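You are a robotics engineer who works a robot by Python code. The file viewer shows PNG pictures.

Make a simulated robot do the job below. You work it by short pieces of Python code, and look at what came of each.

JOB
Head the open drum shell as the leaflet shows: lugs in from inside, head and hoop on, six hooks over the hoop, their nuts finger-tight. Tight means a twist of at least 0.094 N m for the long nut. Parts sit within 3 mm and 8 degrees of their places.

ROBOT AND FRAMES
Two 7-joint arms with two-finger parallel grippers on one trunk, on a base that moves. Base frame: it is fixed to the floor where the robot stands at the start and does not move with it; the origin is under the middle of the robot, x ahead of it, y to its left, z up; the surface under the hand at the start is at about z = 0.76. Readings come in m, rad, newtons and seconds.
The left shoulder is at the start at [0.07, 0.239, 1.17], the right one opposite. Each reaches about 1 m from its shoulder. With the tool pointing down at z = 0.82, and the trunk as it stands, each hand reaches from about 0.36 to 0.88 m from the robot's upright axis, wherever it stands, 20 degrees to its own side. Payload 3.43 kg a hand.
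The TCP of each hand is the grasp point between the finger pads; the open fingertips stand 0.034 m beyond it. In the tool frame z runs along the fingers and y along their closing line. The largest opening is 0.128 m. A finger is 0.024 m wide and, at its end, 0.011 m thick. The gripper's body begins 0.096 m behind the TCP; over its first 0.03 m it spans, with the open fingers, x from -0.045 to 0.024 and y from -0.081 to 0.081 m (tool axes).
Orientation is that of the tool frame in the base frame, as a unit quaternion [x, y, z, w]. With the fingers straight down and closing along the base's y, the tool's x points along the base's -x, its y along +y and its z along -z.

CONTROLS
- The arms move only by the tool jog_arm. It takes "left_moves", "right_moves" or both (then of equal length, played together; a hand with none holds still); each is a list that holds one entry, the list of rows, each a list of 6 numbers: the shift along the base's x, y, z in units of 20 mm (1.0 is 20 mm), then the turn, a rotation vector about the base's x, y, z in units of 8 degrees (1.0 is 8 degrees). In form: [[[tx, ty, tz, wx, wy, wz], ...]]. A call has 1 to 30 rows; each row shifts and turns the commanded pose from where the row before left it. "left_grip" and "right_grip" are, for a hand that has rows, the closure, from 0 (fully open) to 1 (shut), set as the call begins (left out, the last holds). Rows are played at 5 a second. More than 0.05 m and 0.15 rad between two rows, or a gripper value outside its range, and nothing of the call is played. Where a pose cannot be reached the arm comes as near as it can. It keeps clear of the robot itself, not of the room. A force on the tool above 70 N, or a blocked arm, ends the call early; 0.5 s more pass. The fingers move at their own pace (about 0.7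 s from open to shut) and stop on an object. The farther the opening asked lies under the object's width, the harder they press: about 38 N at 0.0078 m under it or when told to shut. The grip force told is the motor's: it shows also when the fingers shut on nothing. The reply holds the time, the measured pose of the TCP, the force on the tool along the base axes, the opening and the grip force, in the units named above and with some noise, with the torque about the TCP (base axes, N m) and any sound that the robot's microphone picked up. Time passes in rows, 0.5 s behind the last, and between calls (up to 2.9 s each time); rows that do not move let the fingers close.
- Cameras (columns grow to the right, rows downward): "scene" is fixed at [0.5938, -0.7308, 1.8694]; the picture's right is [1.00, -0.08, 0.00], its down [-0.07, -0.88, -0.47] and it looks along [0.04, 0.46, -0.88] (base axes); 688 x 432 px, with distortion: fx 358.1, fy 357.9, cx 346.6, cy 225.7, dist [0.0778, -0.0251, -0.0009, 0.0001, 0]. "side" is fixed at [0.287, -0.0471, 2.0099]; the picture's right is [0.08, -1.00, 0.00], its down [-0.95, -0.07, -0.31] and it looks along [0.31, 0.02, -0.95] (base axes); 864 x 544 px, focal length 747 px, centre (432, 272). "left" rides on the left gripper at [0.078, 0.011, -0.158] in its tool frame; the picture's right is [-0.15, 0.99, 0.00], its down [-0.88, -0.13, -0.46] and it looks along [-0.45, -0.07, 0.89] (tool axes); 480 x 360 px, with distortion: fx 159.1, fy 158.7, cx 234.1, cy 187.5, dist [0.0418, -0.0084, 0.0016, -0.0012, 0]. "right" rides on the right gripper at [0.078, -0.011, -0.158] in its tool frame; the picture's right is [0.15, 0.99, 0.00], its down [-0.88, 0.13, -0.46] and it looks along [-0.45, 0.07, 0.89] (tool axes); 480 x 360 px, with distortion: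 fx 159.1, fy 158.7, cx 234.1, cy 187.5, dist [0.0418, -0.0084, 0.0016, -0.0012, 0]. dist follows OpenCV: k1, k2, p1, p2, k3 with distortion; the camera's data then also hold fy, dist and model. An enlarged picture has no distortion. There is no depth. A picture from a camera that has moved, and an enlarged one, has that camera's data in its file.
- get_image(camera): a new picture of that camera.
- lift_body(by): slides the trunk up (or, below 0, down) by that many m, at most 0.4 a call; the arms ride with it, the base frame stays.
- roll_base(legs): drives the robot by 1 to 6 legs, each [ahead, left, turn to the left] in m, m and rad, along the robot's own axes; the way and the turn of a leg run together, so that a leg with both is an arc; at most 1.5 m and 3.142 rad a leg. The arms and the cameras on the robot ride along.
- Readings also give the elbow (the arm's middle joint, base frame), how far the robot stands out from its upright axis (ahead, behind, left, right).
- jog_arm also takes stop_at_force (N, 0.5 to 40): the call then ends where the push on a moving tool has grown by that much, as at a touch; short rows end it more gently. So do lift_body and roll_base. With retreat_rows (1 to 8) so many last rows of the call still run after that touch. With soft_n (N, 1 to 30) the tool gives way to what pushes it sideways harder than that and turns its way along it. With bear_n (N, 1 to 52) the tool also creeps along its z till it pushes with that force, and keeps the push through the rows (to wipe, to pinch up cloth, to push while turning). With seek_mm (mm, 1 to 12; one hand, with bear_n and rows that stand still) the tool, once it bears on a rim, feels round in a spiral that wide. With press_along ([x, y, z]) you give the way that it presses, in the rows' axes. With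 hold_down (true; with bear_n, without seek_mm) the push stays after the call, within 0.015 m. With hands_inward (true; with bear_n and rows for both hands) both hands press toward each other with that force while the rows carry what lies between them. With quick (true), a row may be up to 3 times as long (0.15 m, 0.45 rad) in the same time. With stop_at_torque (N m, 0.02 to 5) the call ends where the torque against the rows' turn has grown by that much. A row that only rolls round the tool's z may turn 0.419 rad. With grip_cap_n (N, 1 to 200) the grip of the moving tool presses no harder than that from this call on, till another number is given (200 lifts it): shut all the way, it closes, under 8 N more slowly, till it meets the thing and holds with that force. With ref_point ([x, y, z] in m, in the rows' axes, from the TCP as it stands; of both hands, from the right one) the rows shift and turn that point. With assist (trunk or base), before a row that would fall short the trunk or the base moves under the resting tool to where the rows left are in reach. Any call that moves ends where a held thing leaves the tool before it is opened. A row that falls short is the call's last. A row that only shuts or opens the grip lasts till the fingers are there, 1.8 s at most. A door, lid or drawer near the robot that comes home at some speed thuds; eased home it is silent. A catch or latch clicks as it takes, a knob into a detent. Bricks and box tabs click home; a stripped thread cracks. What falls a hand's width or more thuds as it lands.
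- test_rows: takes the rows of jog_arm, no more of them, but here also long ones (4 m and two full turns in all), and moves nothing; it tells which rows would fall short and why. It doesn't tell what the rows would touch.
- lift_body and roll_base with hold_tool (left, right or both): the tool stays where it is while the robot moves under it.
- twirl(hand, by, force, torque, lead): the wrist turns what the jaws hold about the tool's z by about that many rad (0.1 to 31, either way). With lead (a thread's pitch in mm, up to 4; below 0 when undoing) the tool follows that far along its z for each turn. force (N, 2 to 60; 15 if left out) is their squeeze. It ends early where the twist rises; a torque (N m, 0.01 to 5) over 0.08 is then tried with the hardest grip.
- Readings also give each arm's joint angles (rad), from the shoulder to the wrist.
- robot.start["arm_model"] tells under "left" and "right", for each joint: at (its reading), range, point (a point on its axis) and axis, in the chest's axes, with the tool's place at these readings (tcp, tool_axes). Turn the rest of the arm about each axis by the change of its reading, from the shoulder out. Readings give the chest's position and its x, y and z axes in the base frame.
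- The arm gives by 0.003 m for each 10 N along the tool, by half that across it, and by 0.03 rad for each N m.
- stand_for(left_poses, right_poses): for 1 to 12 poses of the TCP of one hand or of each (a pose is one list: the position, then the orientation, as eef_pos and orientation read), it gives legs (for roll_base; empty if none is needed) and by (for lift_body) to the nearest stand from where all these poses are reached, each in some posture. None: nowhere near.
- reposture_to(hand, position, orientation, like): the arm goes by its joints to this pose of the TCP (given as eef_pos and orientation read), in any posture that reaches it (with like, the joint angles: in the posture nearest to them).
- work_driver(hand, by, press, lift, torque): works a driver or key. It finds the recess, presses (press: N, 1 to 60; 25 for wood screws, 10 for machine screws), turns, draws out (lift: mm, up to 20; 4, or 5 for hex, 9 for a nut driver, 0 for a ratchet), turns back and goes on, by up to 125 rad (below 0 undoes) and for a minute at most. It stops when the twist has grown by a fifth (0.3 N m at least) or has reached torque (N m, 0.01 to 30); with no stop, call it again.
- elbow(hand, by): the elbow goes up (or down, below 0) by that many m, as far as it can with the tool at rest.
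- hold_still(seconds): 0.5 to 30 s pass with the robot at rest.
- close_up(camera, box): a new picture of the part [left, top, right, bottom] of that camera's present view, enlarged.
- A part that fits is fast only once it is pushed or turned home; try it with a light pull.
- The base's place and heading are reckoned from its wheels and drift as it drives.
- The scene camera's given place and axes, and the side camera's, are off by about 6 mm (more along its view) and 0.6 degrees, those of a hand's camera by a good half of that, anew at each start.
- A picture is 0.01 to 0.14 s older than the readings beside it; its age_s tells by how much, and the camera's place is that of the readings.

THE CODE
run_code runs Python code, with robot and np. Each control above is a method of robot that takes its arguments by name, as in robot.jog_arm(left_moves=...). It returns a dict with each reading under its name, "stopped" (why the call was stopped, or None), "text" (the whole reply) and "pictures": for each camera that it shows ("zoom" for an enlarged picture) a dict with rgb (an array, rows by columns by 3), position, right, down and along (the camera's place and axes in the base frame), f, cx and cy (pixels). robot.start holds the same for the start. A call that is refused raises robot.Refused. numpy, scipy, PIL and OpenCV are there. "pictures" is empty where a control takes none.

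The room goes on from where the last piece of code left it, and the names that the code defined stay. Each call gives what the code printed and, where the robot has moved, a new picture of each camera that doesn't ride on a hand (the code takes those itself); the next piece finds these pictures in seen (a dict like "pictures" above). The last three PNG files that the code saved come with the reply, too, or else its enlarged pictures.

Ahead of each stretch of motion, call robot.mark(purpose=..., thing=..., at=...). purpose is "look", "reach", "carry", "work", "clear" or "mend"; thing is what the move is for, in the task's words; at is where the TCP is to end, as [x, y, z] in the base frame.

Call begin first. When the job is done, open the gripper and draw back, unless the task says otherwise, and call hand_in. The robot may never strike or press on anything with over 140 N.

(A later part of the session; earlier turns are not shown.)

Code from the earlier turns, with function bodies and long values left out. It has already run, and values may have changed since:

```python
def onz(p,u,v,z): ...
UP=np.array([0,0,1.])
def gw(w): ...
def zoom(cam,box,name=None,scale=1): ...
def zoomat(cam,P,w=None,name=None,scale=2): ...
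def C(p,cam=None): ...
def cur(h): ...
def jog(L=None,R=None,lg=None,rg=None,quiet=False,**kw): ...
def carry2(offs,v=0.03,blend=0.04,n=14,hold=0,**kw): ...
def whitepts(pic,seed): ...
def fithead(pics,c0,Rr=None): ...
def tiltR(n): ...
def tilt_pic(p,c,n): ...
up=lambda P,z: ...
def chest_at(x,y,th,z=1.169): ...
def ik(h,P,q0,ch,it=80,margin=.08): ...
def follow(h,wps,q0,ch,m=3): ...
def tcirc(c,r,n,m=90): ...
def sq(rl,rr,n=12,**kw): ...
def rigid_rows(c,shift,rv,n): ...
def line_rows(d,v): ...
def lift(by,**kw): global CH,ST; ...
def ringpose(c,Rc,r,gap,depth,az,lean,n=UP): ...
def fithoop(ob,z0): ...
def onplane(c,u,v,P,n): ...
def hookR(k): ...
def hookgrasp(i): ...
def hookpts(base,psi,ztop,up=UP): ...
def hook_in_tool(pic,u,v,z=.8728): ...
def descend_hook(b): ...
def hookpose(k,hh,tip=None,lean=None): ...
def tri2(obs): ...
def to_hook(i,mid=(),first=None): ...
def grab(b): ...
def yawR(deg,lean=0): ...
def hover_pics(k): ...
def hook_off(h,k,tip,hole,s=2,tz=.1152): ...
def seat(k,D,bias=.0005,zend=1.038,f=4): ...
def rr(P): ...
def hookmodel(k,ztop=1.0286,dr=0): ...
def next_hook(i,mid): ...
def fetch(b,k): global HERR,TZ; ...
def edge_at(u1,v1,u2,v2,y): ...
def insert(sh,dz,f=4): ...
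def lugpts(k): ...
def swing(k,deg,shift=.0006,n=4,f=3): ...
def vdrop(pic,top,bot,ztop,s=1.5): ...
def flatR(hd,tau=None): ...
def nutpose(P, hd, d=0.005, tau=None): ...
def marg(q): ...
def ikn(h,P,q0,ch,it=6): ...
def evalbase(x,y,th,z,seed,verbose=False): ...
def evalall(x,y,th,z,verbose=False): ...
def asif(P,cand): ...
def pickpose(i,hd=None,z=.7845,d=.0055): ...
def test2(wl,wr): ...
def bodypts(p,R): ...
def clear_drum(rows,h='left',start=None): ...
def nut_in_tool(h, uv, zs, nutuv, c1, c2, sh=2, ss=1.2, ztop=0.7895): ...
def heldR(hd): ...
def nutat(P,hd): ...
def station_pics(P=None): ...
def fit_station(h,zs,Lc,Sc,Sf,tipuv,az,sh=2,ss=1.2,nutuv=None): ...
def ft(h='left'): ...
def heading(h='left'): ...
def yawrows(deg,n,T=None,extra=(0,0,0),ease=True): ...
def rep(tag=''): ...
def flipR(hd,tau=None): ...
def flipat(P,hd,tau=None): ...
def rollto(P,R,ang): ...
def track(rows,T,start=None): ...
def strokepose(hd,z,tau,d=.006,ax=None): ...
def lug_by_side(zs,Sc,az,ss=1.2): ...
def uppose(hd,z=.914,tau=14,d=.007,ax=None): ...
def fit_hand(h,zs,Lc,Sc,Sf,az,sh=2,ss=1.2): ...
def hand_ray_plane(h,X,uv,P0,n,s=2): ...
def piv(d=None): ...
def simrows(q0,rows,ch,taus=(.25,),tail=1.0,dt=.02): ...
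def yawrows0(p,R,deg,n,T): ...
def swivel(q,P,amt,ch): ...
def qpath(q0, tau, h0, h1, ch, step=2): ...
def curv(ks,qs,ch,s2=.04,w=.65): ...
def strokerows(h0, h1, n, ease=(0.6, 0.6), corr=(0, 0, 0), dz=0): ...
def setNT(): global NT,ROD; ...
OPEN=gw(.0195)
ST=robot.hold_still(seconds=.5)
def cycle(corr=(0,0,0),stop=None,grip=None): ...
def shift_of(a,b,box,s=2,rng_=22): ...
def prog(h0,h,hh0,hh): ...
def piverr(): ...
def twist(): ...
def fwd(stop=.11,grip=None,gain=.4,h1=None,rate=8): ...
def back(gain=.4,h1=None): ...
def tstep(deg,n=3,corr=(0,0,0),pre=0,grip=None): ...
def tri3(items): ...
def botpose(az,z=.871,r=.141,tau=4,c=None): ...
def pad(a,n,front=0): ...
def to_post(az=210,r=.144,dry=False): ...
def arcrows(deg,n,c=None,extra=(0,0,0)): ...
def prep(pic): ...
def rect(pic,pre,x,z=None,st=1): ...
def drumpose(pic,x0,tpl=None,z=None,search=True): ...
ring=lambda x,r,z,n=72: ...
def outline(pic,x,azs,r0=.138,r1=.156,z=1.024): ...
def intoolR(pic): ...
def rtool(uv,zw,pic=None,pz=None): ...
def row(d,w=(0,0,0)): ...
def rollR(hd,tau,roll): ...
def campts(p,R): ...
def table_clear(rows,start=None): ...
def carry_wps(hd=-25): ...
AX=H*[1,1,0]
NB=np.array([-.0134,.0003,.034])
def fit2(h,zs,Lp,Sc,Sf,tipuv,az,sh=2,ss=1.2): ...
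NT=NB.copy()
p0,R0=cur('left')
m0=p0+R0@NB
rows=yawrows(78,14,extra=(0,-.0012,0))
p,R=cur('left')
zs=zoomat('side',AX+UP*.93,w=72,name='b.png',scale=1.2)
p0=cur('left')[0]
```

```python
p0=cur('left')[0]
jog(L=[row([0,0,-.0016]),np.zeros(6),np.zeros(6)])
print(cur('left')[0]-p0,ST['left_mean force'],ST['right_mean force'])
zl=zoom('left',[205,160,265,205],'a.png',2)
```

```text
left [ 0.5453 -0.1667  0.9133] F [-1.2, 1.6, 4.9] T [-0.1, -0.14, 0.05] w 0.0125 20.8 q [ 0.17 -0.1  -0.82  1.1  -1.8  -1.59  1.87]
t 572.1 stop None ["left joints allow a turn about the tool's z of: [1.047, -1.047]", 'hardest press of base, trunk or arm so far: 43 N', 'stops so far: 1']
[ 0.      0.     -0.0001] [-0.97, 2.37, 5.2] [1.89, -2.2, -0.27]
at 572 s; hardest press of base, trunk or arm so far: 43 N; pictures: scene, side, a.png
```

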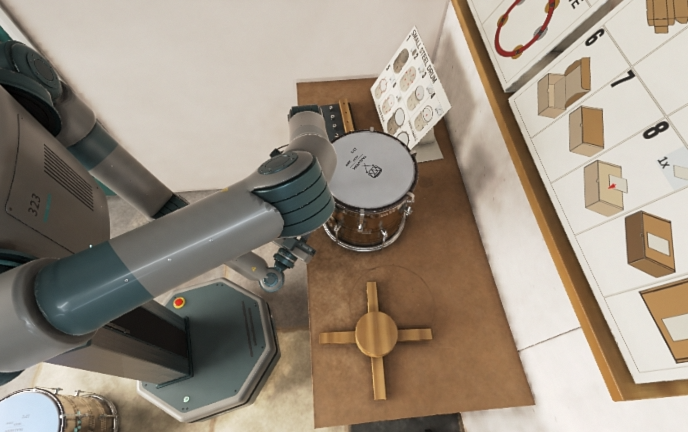

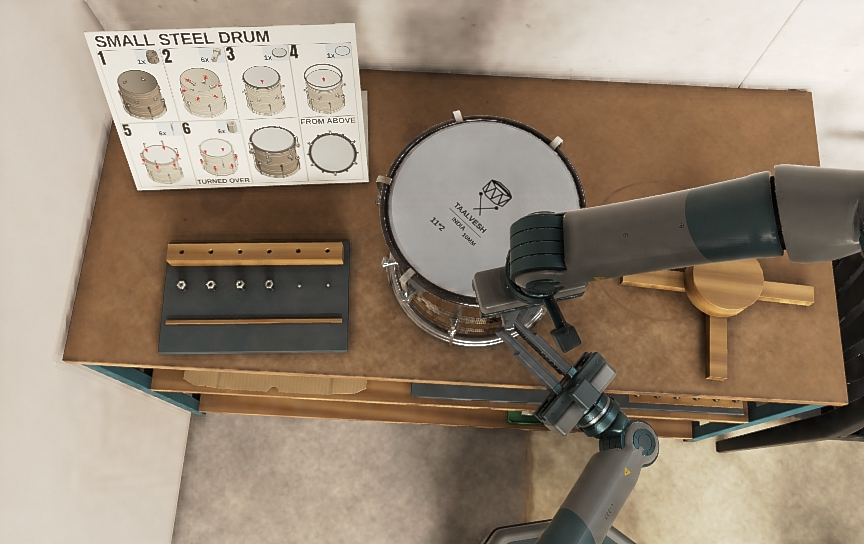

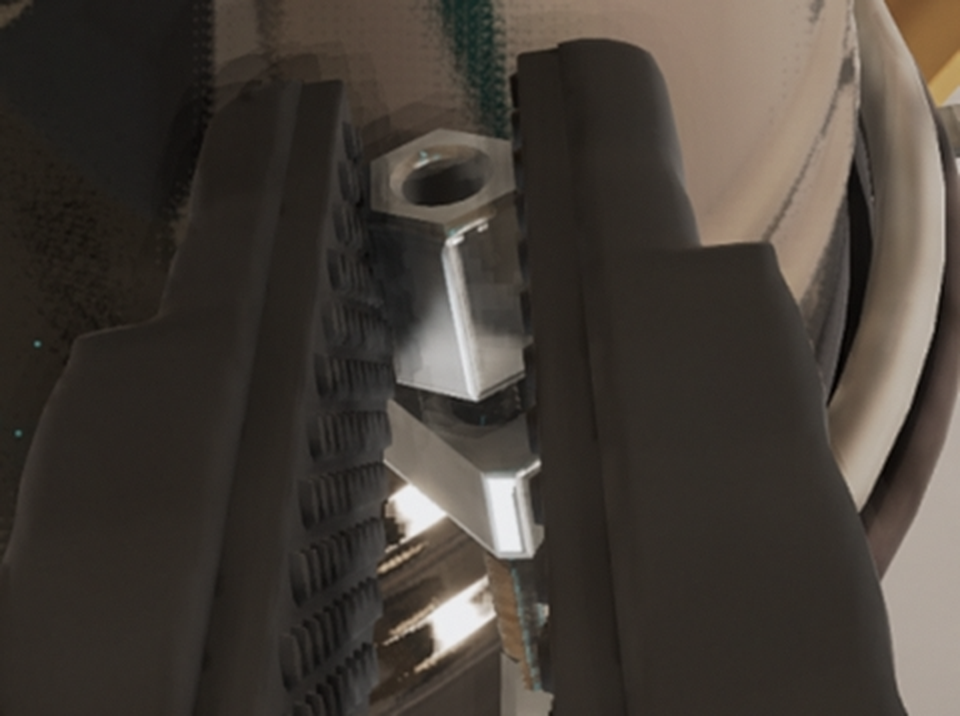

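```python
p0=cur('left')[0]
jog(L=[row([-.0005,.0011,0]),np.zeros(6),np.zeros(6)])
def mom():
    p,R=cur('left'); F=np.array(ST.get('left_mean force',ST['left_ft_force'])); return (np.array(ST['left_ft_torque'])-np.cross(R@NT,F)).round(3)
print(cur('left')[0]-p0,ST['left_mean force'],ST['right_mean force'],mom())
zl=zoom('left',[205,160,265,205],'a.png',2)
p,R=cur('left'); print(p+R@NB)
```

```text
left [ 0.5452 -0.1663  0.9132] F [-0.1, 1.0, 7.2] T [0.02, -0.11, 0.08] w 0.0125 21.3 q [ 0.17 -0.1  -0.82  1.1  -1.8  -1.59  1.87]
t 572.8 stop None ["left joints allow a turn about the tool's z of: [1.222, -1.047]", 'hardest press of base, trunk or arm so far: 43 N', 'stops so far: 1']
[-0.0001  0.0004 -0.0001] [0.15, 0.72, 7.15] [1.95, -1.35, -0.02] [-0.129  0.011  0.071]
[ 0.5624 -0.1405  0.9356]
at 573 s; hardest press of base, trunk or arm so far: 43 N; pictures: scene, side, a.png
```

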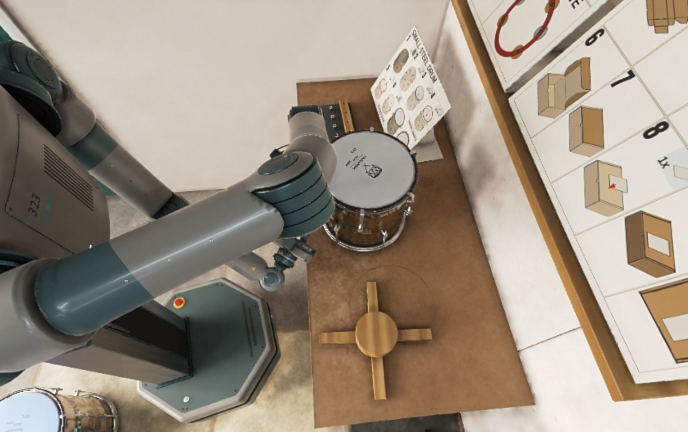

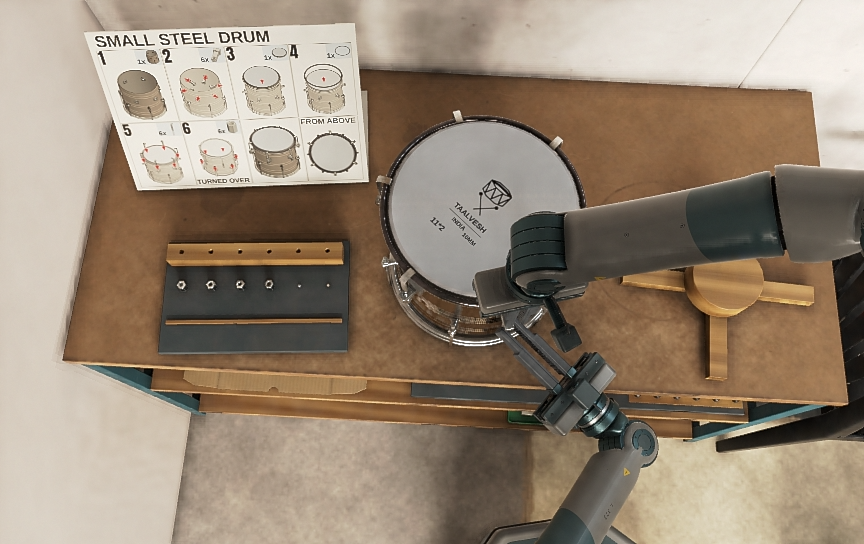

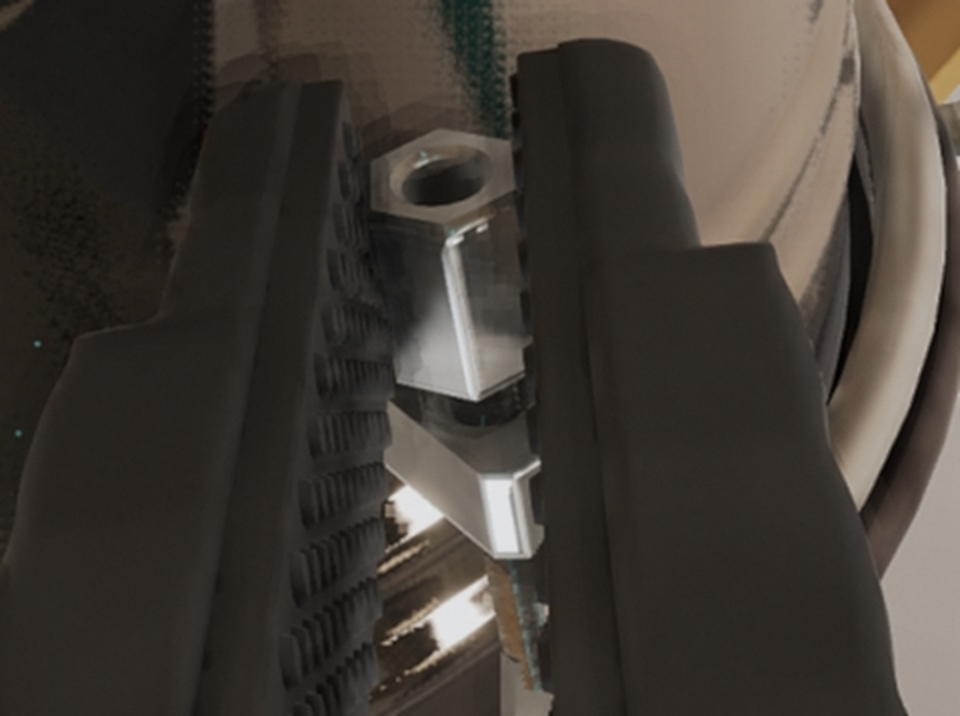

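```python
NT=np.array([0,0,.0265]); ROD=np.array([.5615,-.1409,.917]); PIV=np.zeros(3); HA,HB=-12,48
e=piverr(); print(e)
robot.mark(purpose='work',thing='nut',at=cur('left')[0].tolist())
h0=heading()
jog(L=strokerows(h0,HA,9,corr=-e*[1,1,0]),lg=OPEN,quiet=True); rep('back')
zl=zoom('left',[205,160,265,205],'a.png',2)
zs=zoomat('side',AX+UP*.93,w=72,name='b.png',scale=1.2)
zr=zoom('right',[210,145,270,190],'c.png',2)
```

```text
[-0.0011 -0.0024  0.0037]
back hd -11.7 nut [-0.7  0.6 -0.2] FL [0.6 0.3 0. ] Tz -0.031 w 0.0198 | R [-0.8  0.4 -0.1] [0.0, 0.3, 1.2] 0.01  []
at 575 s; hardest press of base, trunk or arm so far: 43 N; pictures: scene, side, a.png, b.png, c.png
```

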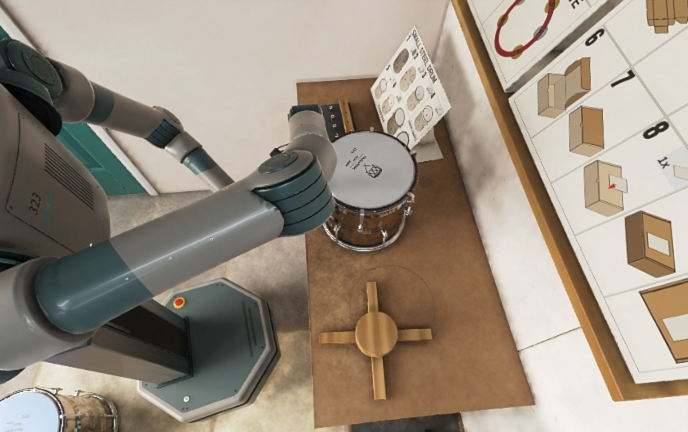

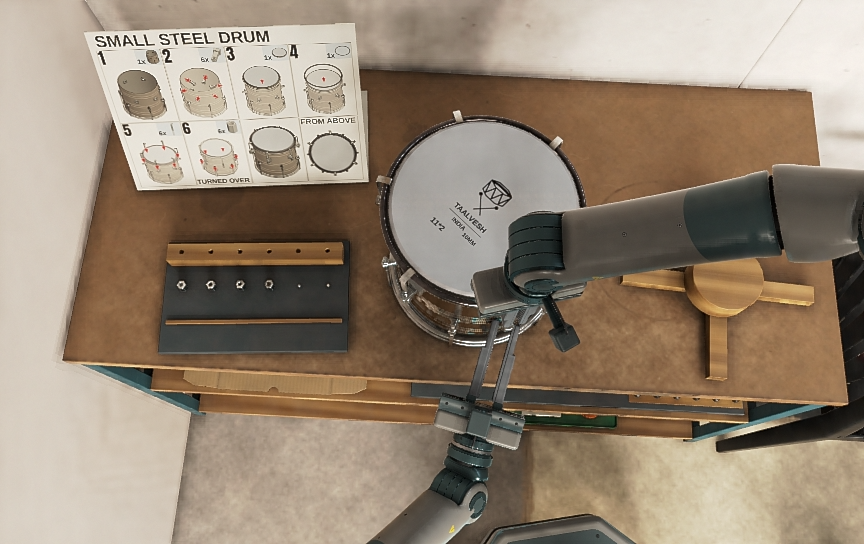

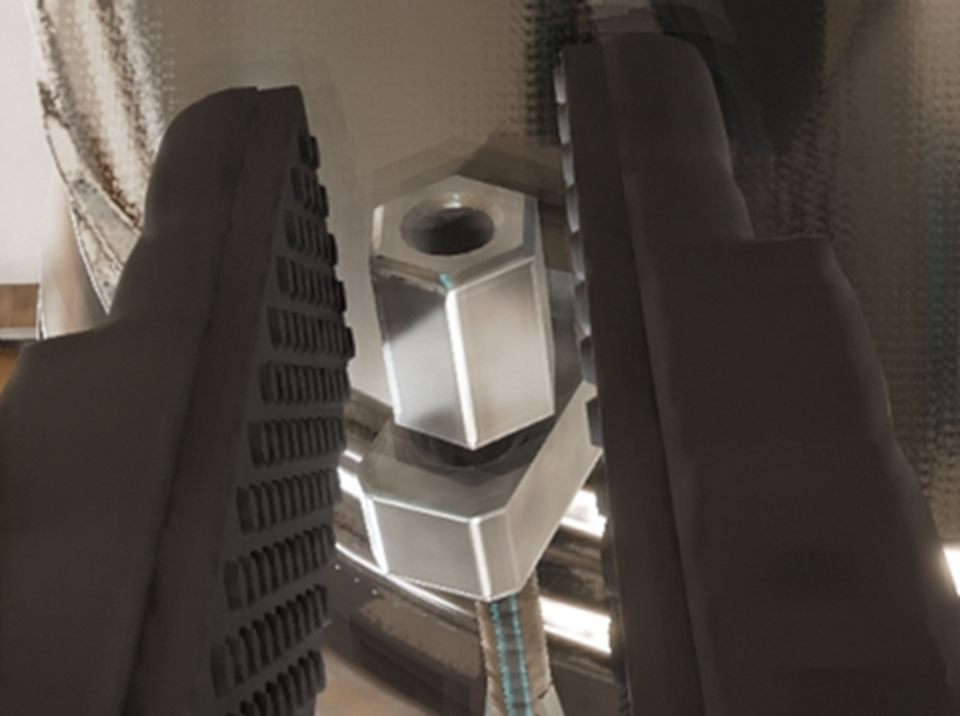

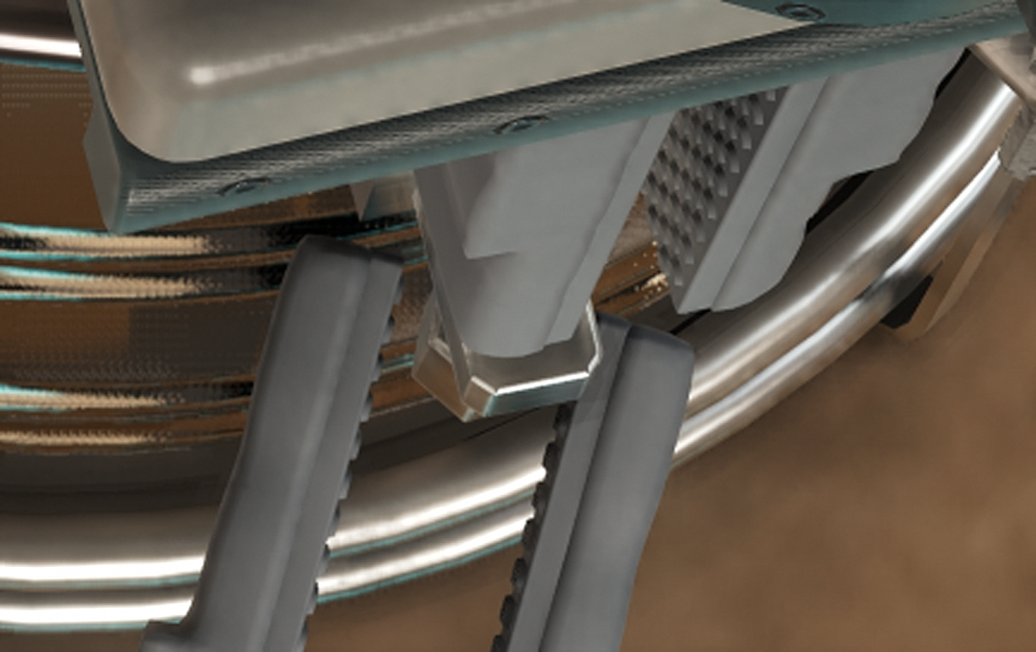

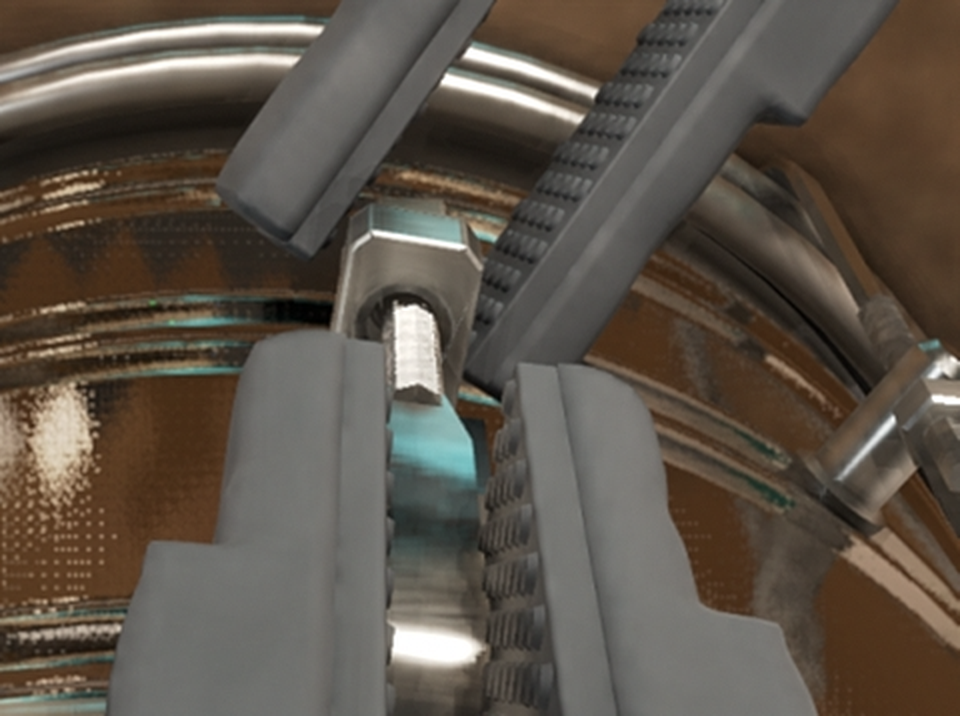

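```python
NS=1
for i in range(3):
    if fwd(): break
    NS+=1
    if i==2: za=zoom('left',[205,160,265,205],'a.png',2)
    back()
zl=zoom('left',[205,160,265,205],'b.png',2)
zs=zoomat('side',AX+UP*.93,w=72,name='c.png',scale=1.2)
```

```text
fwd hd 47.9 nut [-1.5 -0.8 -0.7] FL [-0.1  0.2  1.1] Tz -0.005 w 0.0128 | R [-0.3  0.1  0.4] [0.7, -0.5, 0.0] 0.01 stopped in row 9 (left hand): the held thing left the tool; the commanded pose is now the measured one []
at 579 s; hardest press of base, trunk or arm so far: 43 N; pictures: scene, side, b.png, c.png
```

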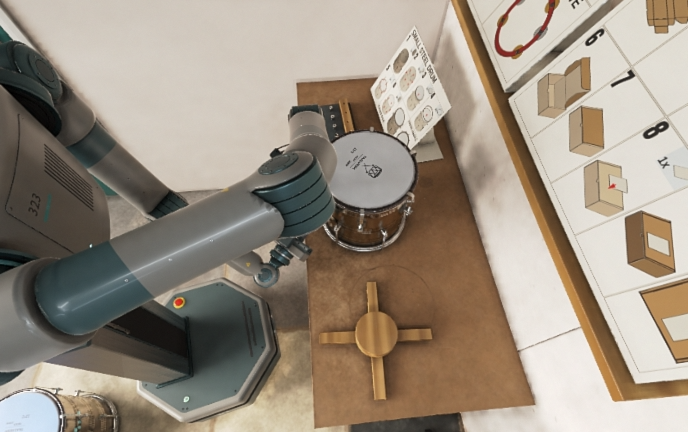

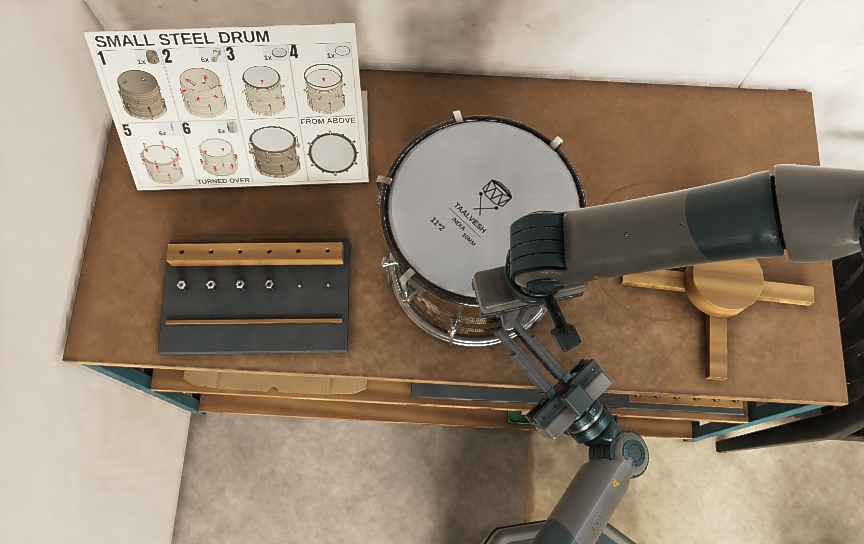

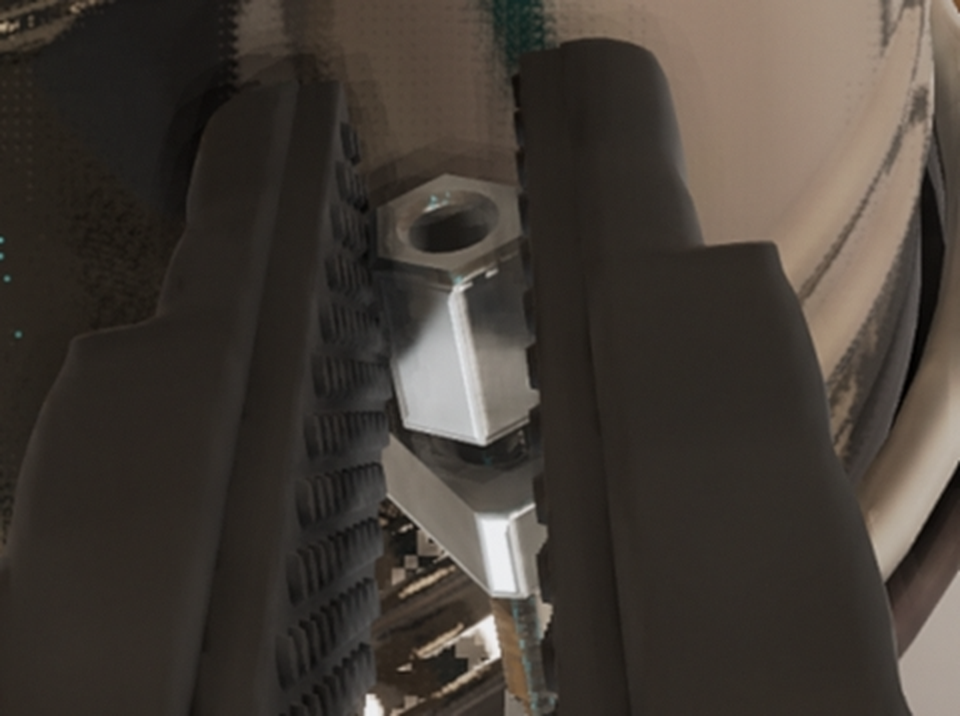

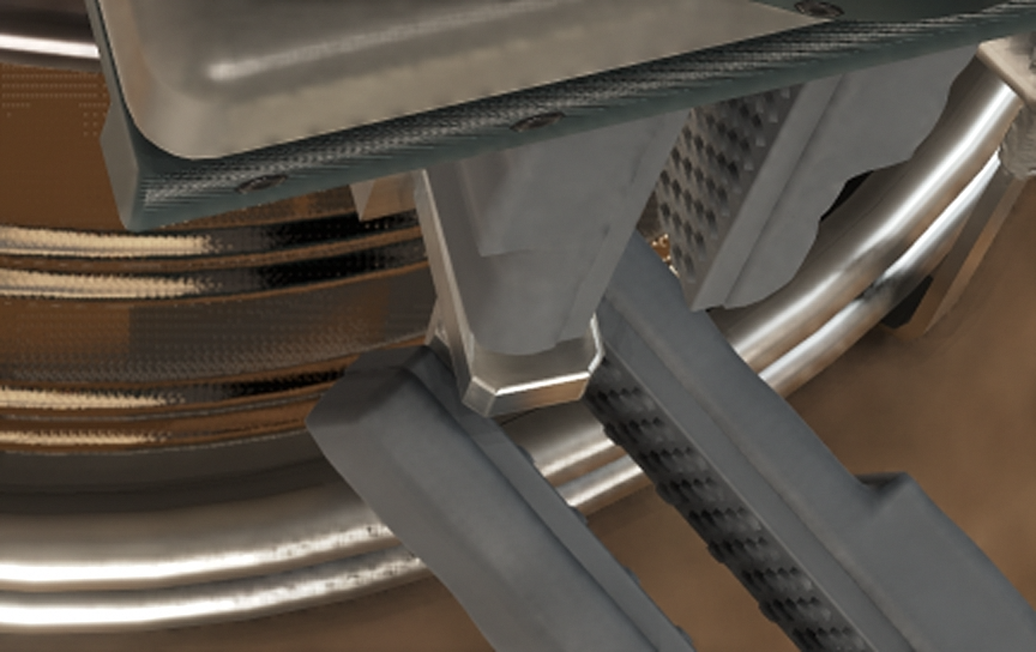

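```python
LIGHT=gw(.0116); NS=2
def run(n):
    global NS
    for i in range(n):
        back(); s=fwd(); NS+=1
        if s and not('left the tool' in ST['stopped'] and heading()>HB-3): break
        if ST['left_gripper_width']>.0138: break
    print('strokes',NS)
run(5)
zl=zoom('left',[205,160,265,205],'b.png',2)
zs=zoomat('side',AX+UP*.93,w=72,name='c.png',scale=1.2)
```

```text
back hd -11.7 nut [-0.   1.8 -0.8] FL [-0.6 -0.5 -0.6] Tz -0.014 w 0.0197 | R [-0.1  0.2  0. ] [-0.5, 0.2, 0.0] -0.03  []
fwd hd -5.0 nut [-0.3  2.2 -0.3] FL [ 1.4 -4.   0.8] Tz 0.028 w 0.0131 | R [0.1 0.3 0. ] [-0.3, 0.1, 1.4] -0.01 stopped in row 4 (left hand): the torque grew by the amount asked; the commanded pose is now the measured one []
strokes 3
at 583 s; hardest press of base, trunk or arm so far: 43 N; pictures: scene, side, b.png, c.png
```

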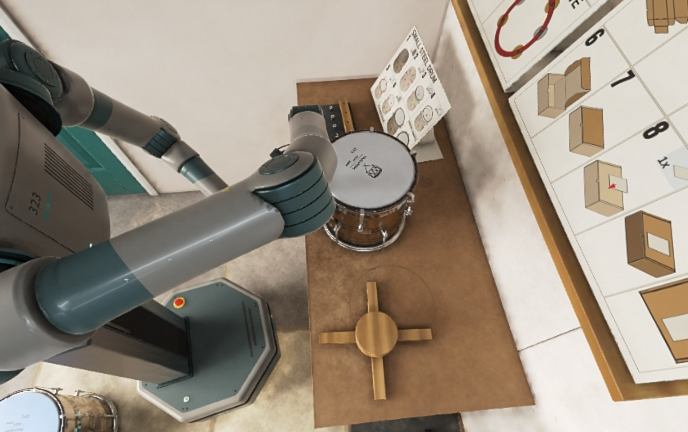

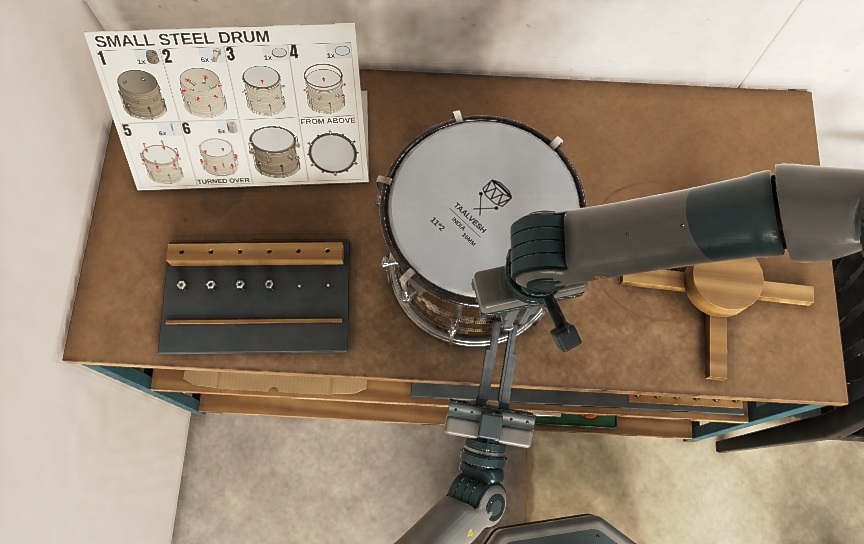

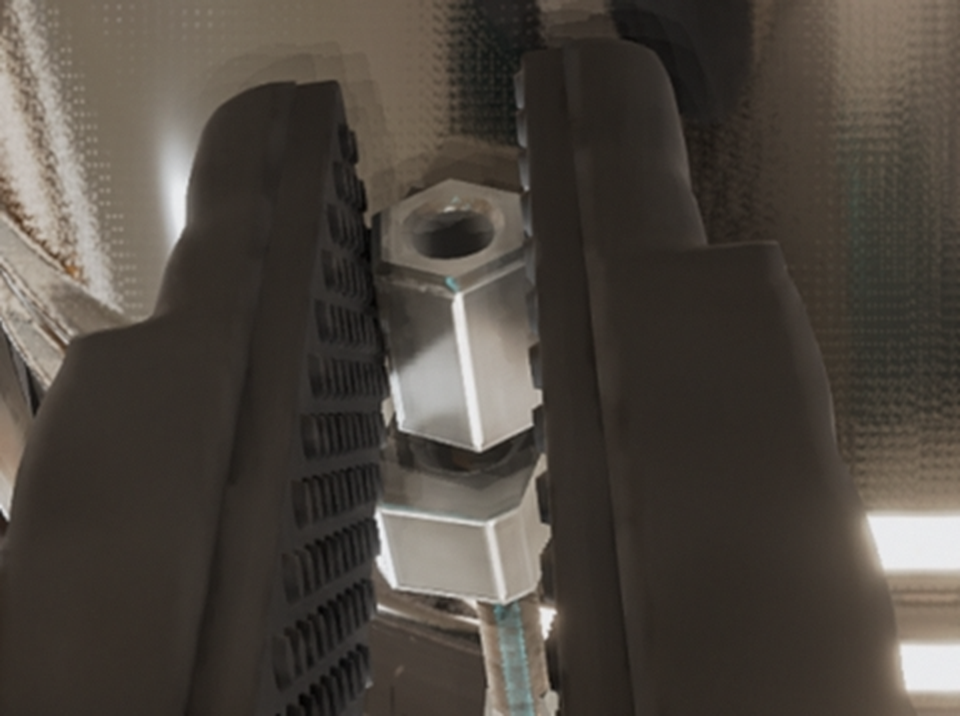

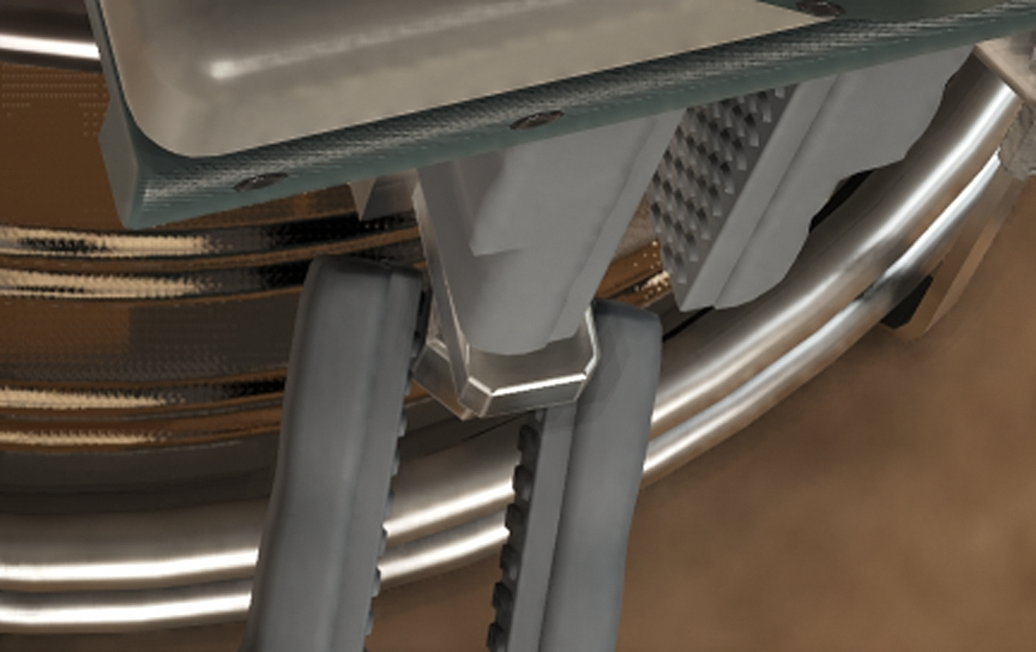

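```python
ROD[1]=-.1418; ROD[2]=.9168
def fwd(stop=None,grip=None,gain=.5,h1=None,rate=8):
    h1=HB if h1 is None else h1; h0=heading(); h0=HA if abs(h0-HA)<.7 else h0; n=max(3,int(np.ceil((h1-h0)/rate+.4)))
    rows=strokerows(h0,h1,n,corr=-gain*piverr())
    if ST['left_gripper_width']>.017: rows=np.r_[np.zeros((1,6)),rows]
    jog(L=rows,lg=LIGHT if grip is None else grip,quiet=True,**({'stop_at_torque':stop} if stop else {})); rep('fwd')
    return bool(ST['stopped'])
def run(n):
    global NS
    for i in range(n):
        back(gain=.5); s=fwd(); NS+=1
        if s and not('left the tool' in ST['stopped'] and heading()>HB-3): break
        if ST['left_gripper_width']>.0138 or np.linalg.norm(ST['left_ft_force'])>6 or ST['right_ft_torque'][2]>.085: break
    print('strokes',NS)
fwd(gain=.9); run(4)
zl=zoom('left',[205,160,265,205],'b.png',2)
zs=zoomat('side',AX+UP*.93,w=72,name='c.png',scale=1.2)
```

```text
fwd hd 47.5 nut [-0.8 -1.2  0.5] FL [-0.6  2.1  1.1] Tz -0.007 w 0.0128 | R [-0.7 -0.9 -1.1] [0.8, -2.8, 0.8] -0.02  []
back hd -12.4 nut [-0.1 -0.9 -0.5] FL [-0.4  0.1  1.1] Tz -0.000 w 0.0198 | R [-0.3  0.2 -0.1] [-0.4, 0.1, 0.3] -0.02  []
fwd hd 47.4 nut [-0.1  0.6  0.2] FL [-0.4  2.6 -0.7] Tz -0.002 w 0.013 | R [ 0.4 -1.2 -0.3] [0.9, -2.0, 1.9] -0.03  []
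back hd -12.6 nut [-0.2 -0.5  0.3] FL [ 0.6 -0.1 -0.3] Tz 0.009 w 0.0201 | R [-1.7  0.4 -0.5] [0.5, 0.7, -0.1] -0.02  []
fwd hd 47.5 nut [ 0.3 -0.5 -0.6] FL [0.2 1.8 1.2] Tz 0.013 w 0.013 | R [-0.3 -0.5 -1.2] [-0.4, -3.6, -0.2] 0.01  []
back hd -12.5 nut [-0.1  1.1 -0.1] FL [ 0.5 -0.4  0.5] Tz 0.027 w 0.0201 | R [-0.2  1.3 -0.7] [0.3, -0.6, -0.5] 0.0  []
fwd hd 47.2 nut [-0.1 -0.2  0. ] FL [-0.1  2.   0.6] Tz -0.017 w 0.0129 | R [ 0.3 -0.4 -1.5] [0.6, -2.0, 1.4] 0.01  []
back hd -11.9 nut [0.1 1.2 0.6] FL [ 0.  -0.1  0.5] Tz -0.028 w 0.0199 | R [-1.   1.2  0.3] [-0.4, 0.0, 0.0] 0.03  []
fwd hd 47.9 nut [-0.2  0.3 -1.6] FL [0.3 3.  0.4] Tz -0.046 w 0.0129 | R [ 0.1 -1.  -0.6] [0.4, -2.4, 1.2] 0.02  []
strokes 7
at 604 s; hardest press of base, trunk or arm so far: 43 N; pictures: scene, side, b.png, c.png
```

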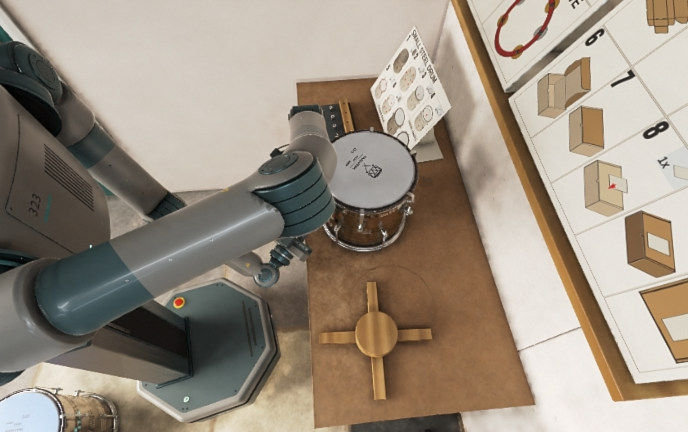

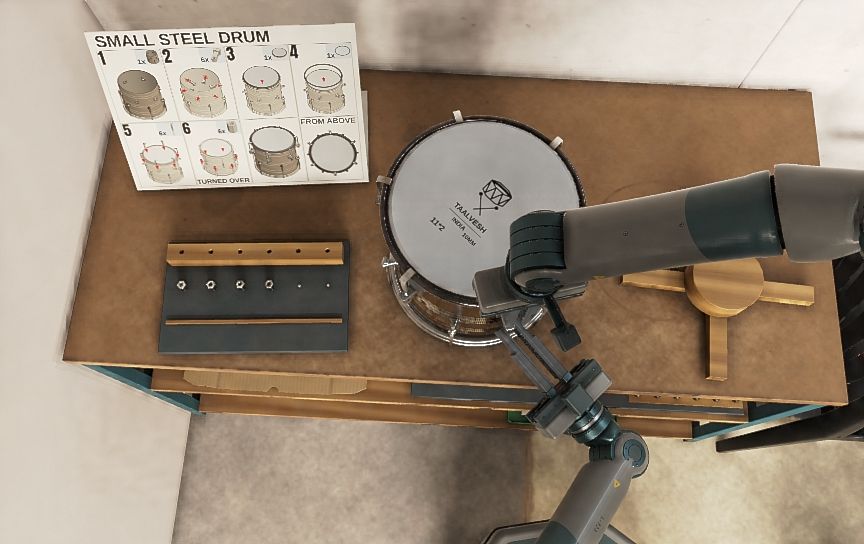

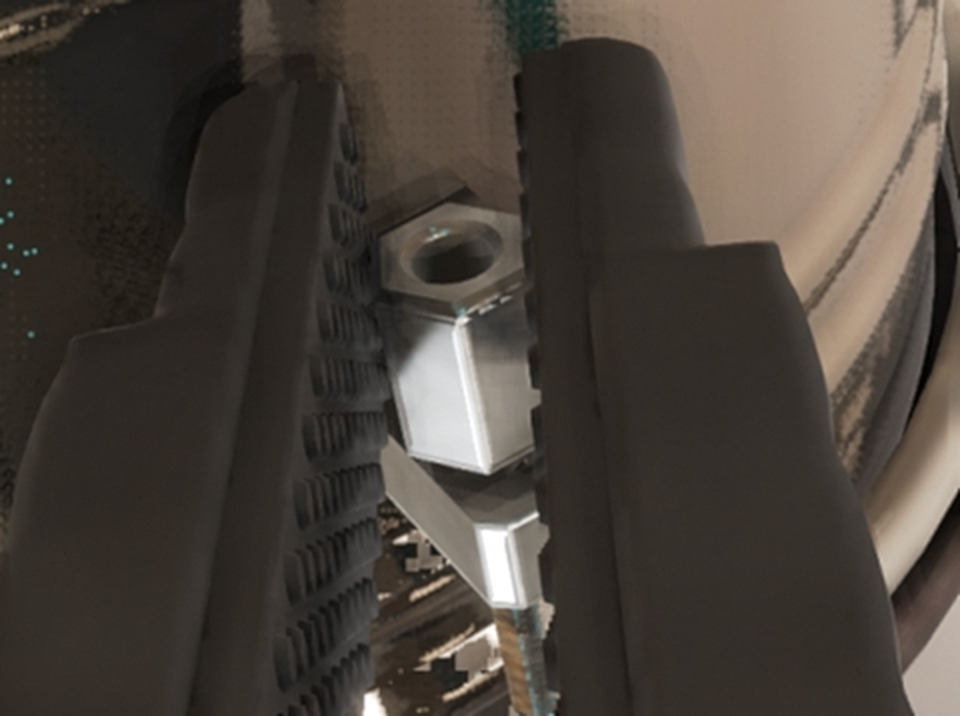

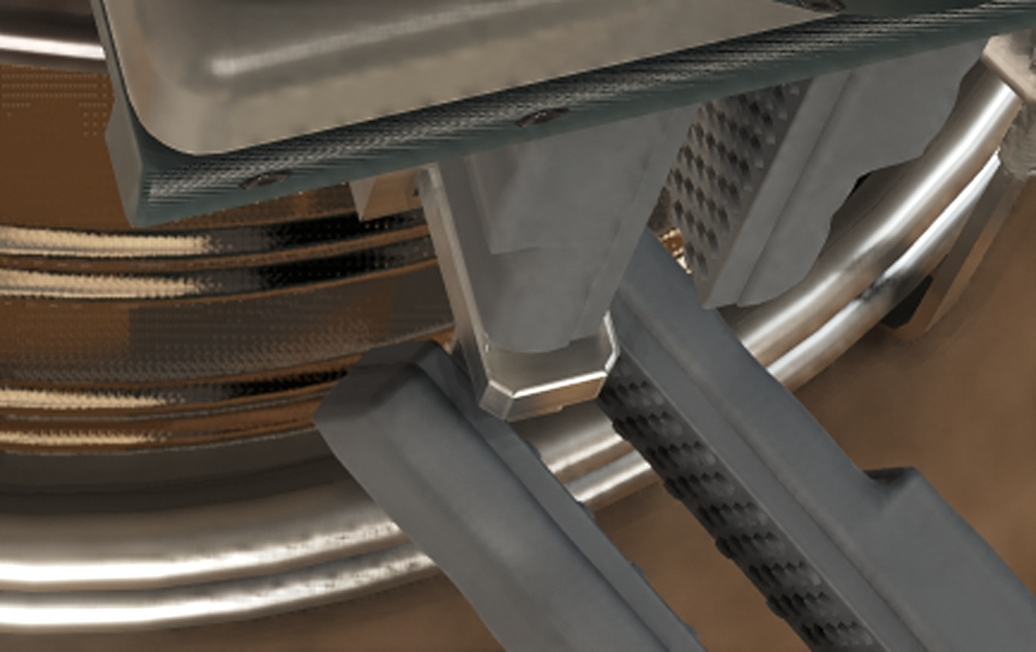

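```python
ROD[1]=-.1413
run(10)
zl=zoom('left',[205,160,265,205],'b.png',2)
zs=zoomat('side',AX+UP*.93,w=72,name='c.png',scale=1.2)
```

```text
back hd -12.0 nut [-1.6 -1.1  0.8] FL [ 0.4 -0.5 -1.1] Tz 0.040 w 0.0197 | R [-0.1 -0.  -1.1] [-0.4, 0.0, -0.1] -0.06  []
fwd hd 48.3 nut [-0.3  0.8  1.4] FL [-0.2  1.9  1.5] Tz 0.014 w 0.0129 | R [-0.4 -0.9 -0.8] [1.0, -3.0, -0.1] -0.01  []
back hd -11.8 nut [1.  1.2 0.2] FL [-0.3  0.4  0.3] Tz 0.002 w 0.0202 | R [-0.   0.4 -0.6] [-0.4, 0.0, 0.7] 0.0  []
fwd hd 48.4 nut [-1.7 -0.5  0. ] FL [1.2 2.1 0.2] Tz 0.027 w 0.0128 | R [ 0.1 -0.9 -0.4] [-0.2, -3.1, 0.6] -0.01  []
back hd -11.9 nut [-0.2 -0.4  1.7] FL [0.4 0.7 0.5] Tz -0.030 w 0.0198 | R [-0.9  0.5 -0.7] [0.8, 0.3, 0.8] 0.0  []
fwd hd 48.3 nut [-0.3  0.4 -0.4] FL [-1.3  2.3  0.9] Tz -0.024 w 0.0129 | R [-1.3 -1.4 -1.4] [0.6, -2.3, -0.1] 0.01  []
back hd -11.9 nut [ 0.7  0.3 -1.2] FL [ 0.   0.4 -0.6] Tz -0.010 w 0.0201 | R [-1.3  1.2  0.8] [0.3, 0.4, 0.2] -0.02  []
fwd hd 48.0 nut [-0.4 -0.6 -0.4] FL [-0.3  2.9 -0.7] Tz -0.015 w 0.0129 | R [ 0.2 -0.9 -1.1] [-0.2, -2.5, 2.3] -0.04  []
back hd -12.1 nut [ 0.6  0.7 -0.6] FL [ 0.3  0.  -0.1] Tz 0.028 w 0.0199 | R [-1.   0.5 -0.9] [0.5, 0.3, 0.5] 0.01  []
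fwd hd 48.4 nut [-0.7 -0.1 -1.3] FL [1.8 3.5 0.9] Tz 0.025 w 0.0131 | R [ 0.3 -1.6 -0.3] [0.4, -2.6, 0.6] 0.01  []
back hd -11.8 nut [-0.7 -0.7 -0.9] FL [-0.1 -0.1  0.2] Tz -0.047 w 0.0199 | R [-1.6  1.5 -1.8] [-0.2, 0.4, -0.1] 0.0  []
fwd hd 48.2 nut [-0.2 -0.7  0.7] FL [-0.1  2.1  0.9] Tz -0.008 w 0.0132 | R [-1.  -1.4 -1.2] [1.2, -2.4, -0.6] -0.02  []
back hd -11.7 nut [ 1.1 -0.3  1.7] FL [0.2 0.1 1.6] Tz -0.044 w 0.0199 | R [-0.3  0.9 -0.3] [0.1, -0.5, 0.5] -0.01  []
fwd hd 48.4 nut [-1.6 -1.2 -0.9] FL [0.6 2.2 1.7] Tz -0.006 w 0.0133 | R [-0.4 -0.9 -0.5] [-0.1, -2.1, -0.3] 0.01  []
back hd -11.9 nut [0.2 0.5 0. ] FL [ 0.   0.4 -0.3] Tz -0.010 w 0.0203 | R [-1.1  0.7 -1. ] [0.8, 0.4, -0.7] -0.01  []
fwd hd 48.6 nut [ 0.5 -0.2  0.6] FL [-1.   2.1  0.8] Tz -0.025 w 0.0128 | R [ 0.1 -1.7  0.5] [0.6, -2.6, 1.3] -0.01  []
back hd -11.8 nut [ 1.7  1.4 -1.4] FL [ 0.1  0.3 -0.1] Tz 0.022 w 0.0201 | R [-0.6  0.5 -0.2] [0.0, 0.3, -0.1] 0.01  []
fwd hd 48.4 nut [-0.1  0.6  0.2] FL [1.7 3.3 1. ] Tz -0.033 w 0.013 | R [-0.3 -1.4  1.2] [0.8, -3.0, 1.1] -0.02  []
back hd -11.8 nut [ 0.3  0.6 -1.6] FL [-0.6  0.4 -0.1] Tz -0.037 w 0.0199 | R [-1.1  0.5 -0.9] [0.0, 0.3, 0.0] -0.03  []
fwd hd 48.5 nut [-0.6 -1.2  0.5] FL [0.6 2.5 0.2] Tz 0.029 w 0.0127 | R [-0.7 -0.2 -0.2] [0.4, -2.6, 2.0] 0.0  []
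strokes 17
at 651 s; hardest press of base, trunk or arm so far: 43 N; pictures: scene, side, b.png, c.png
```

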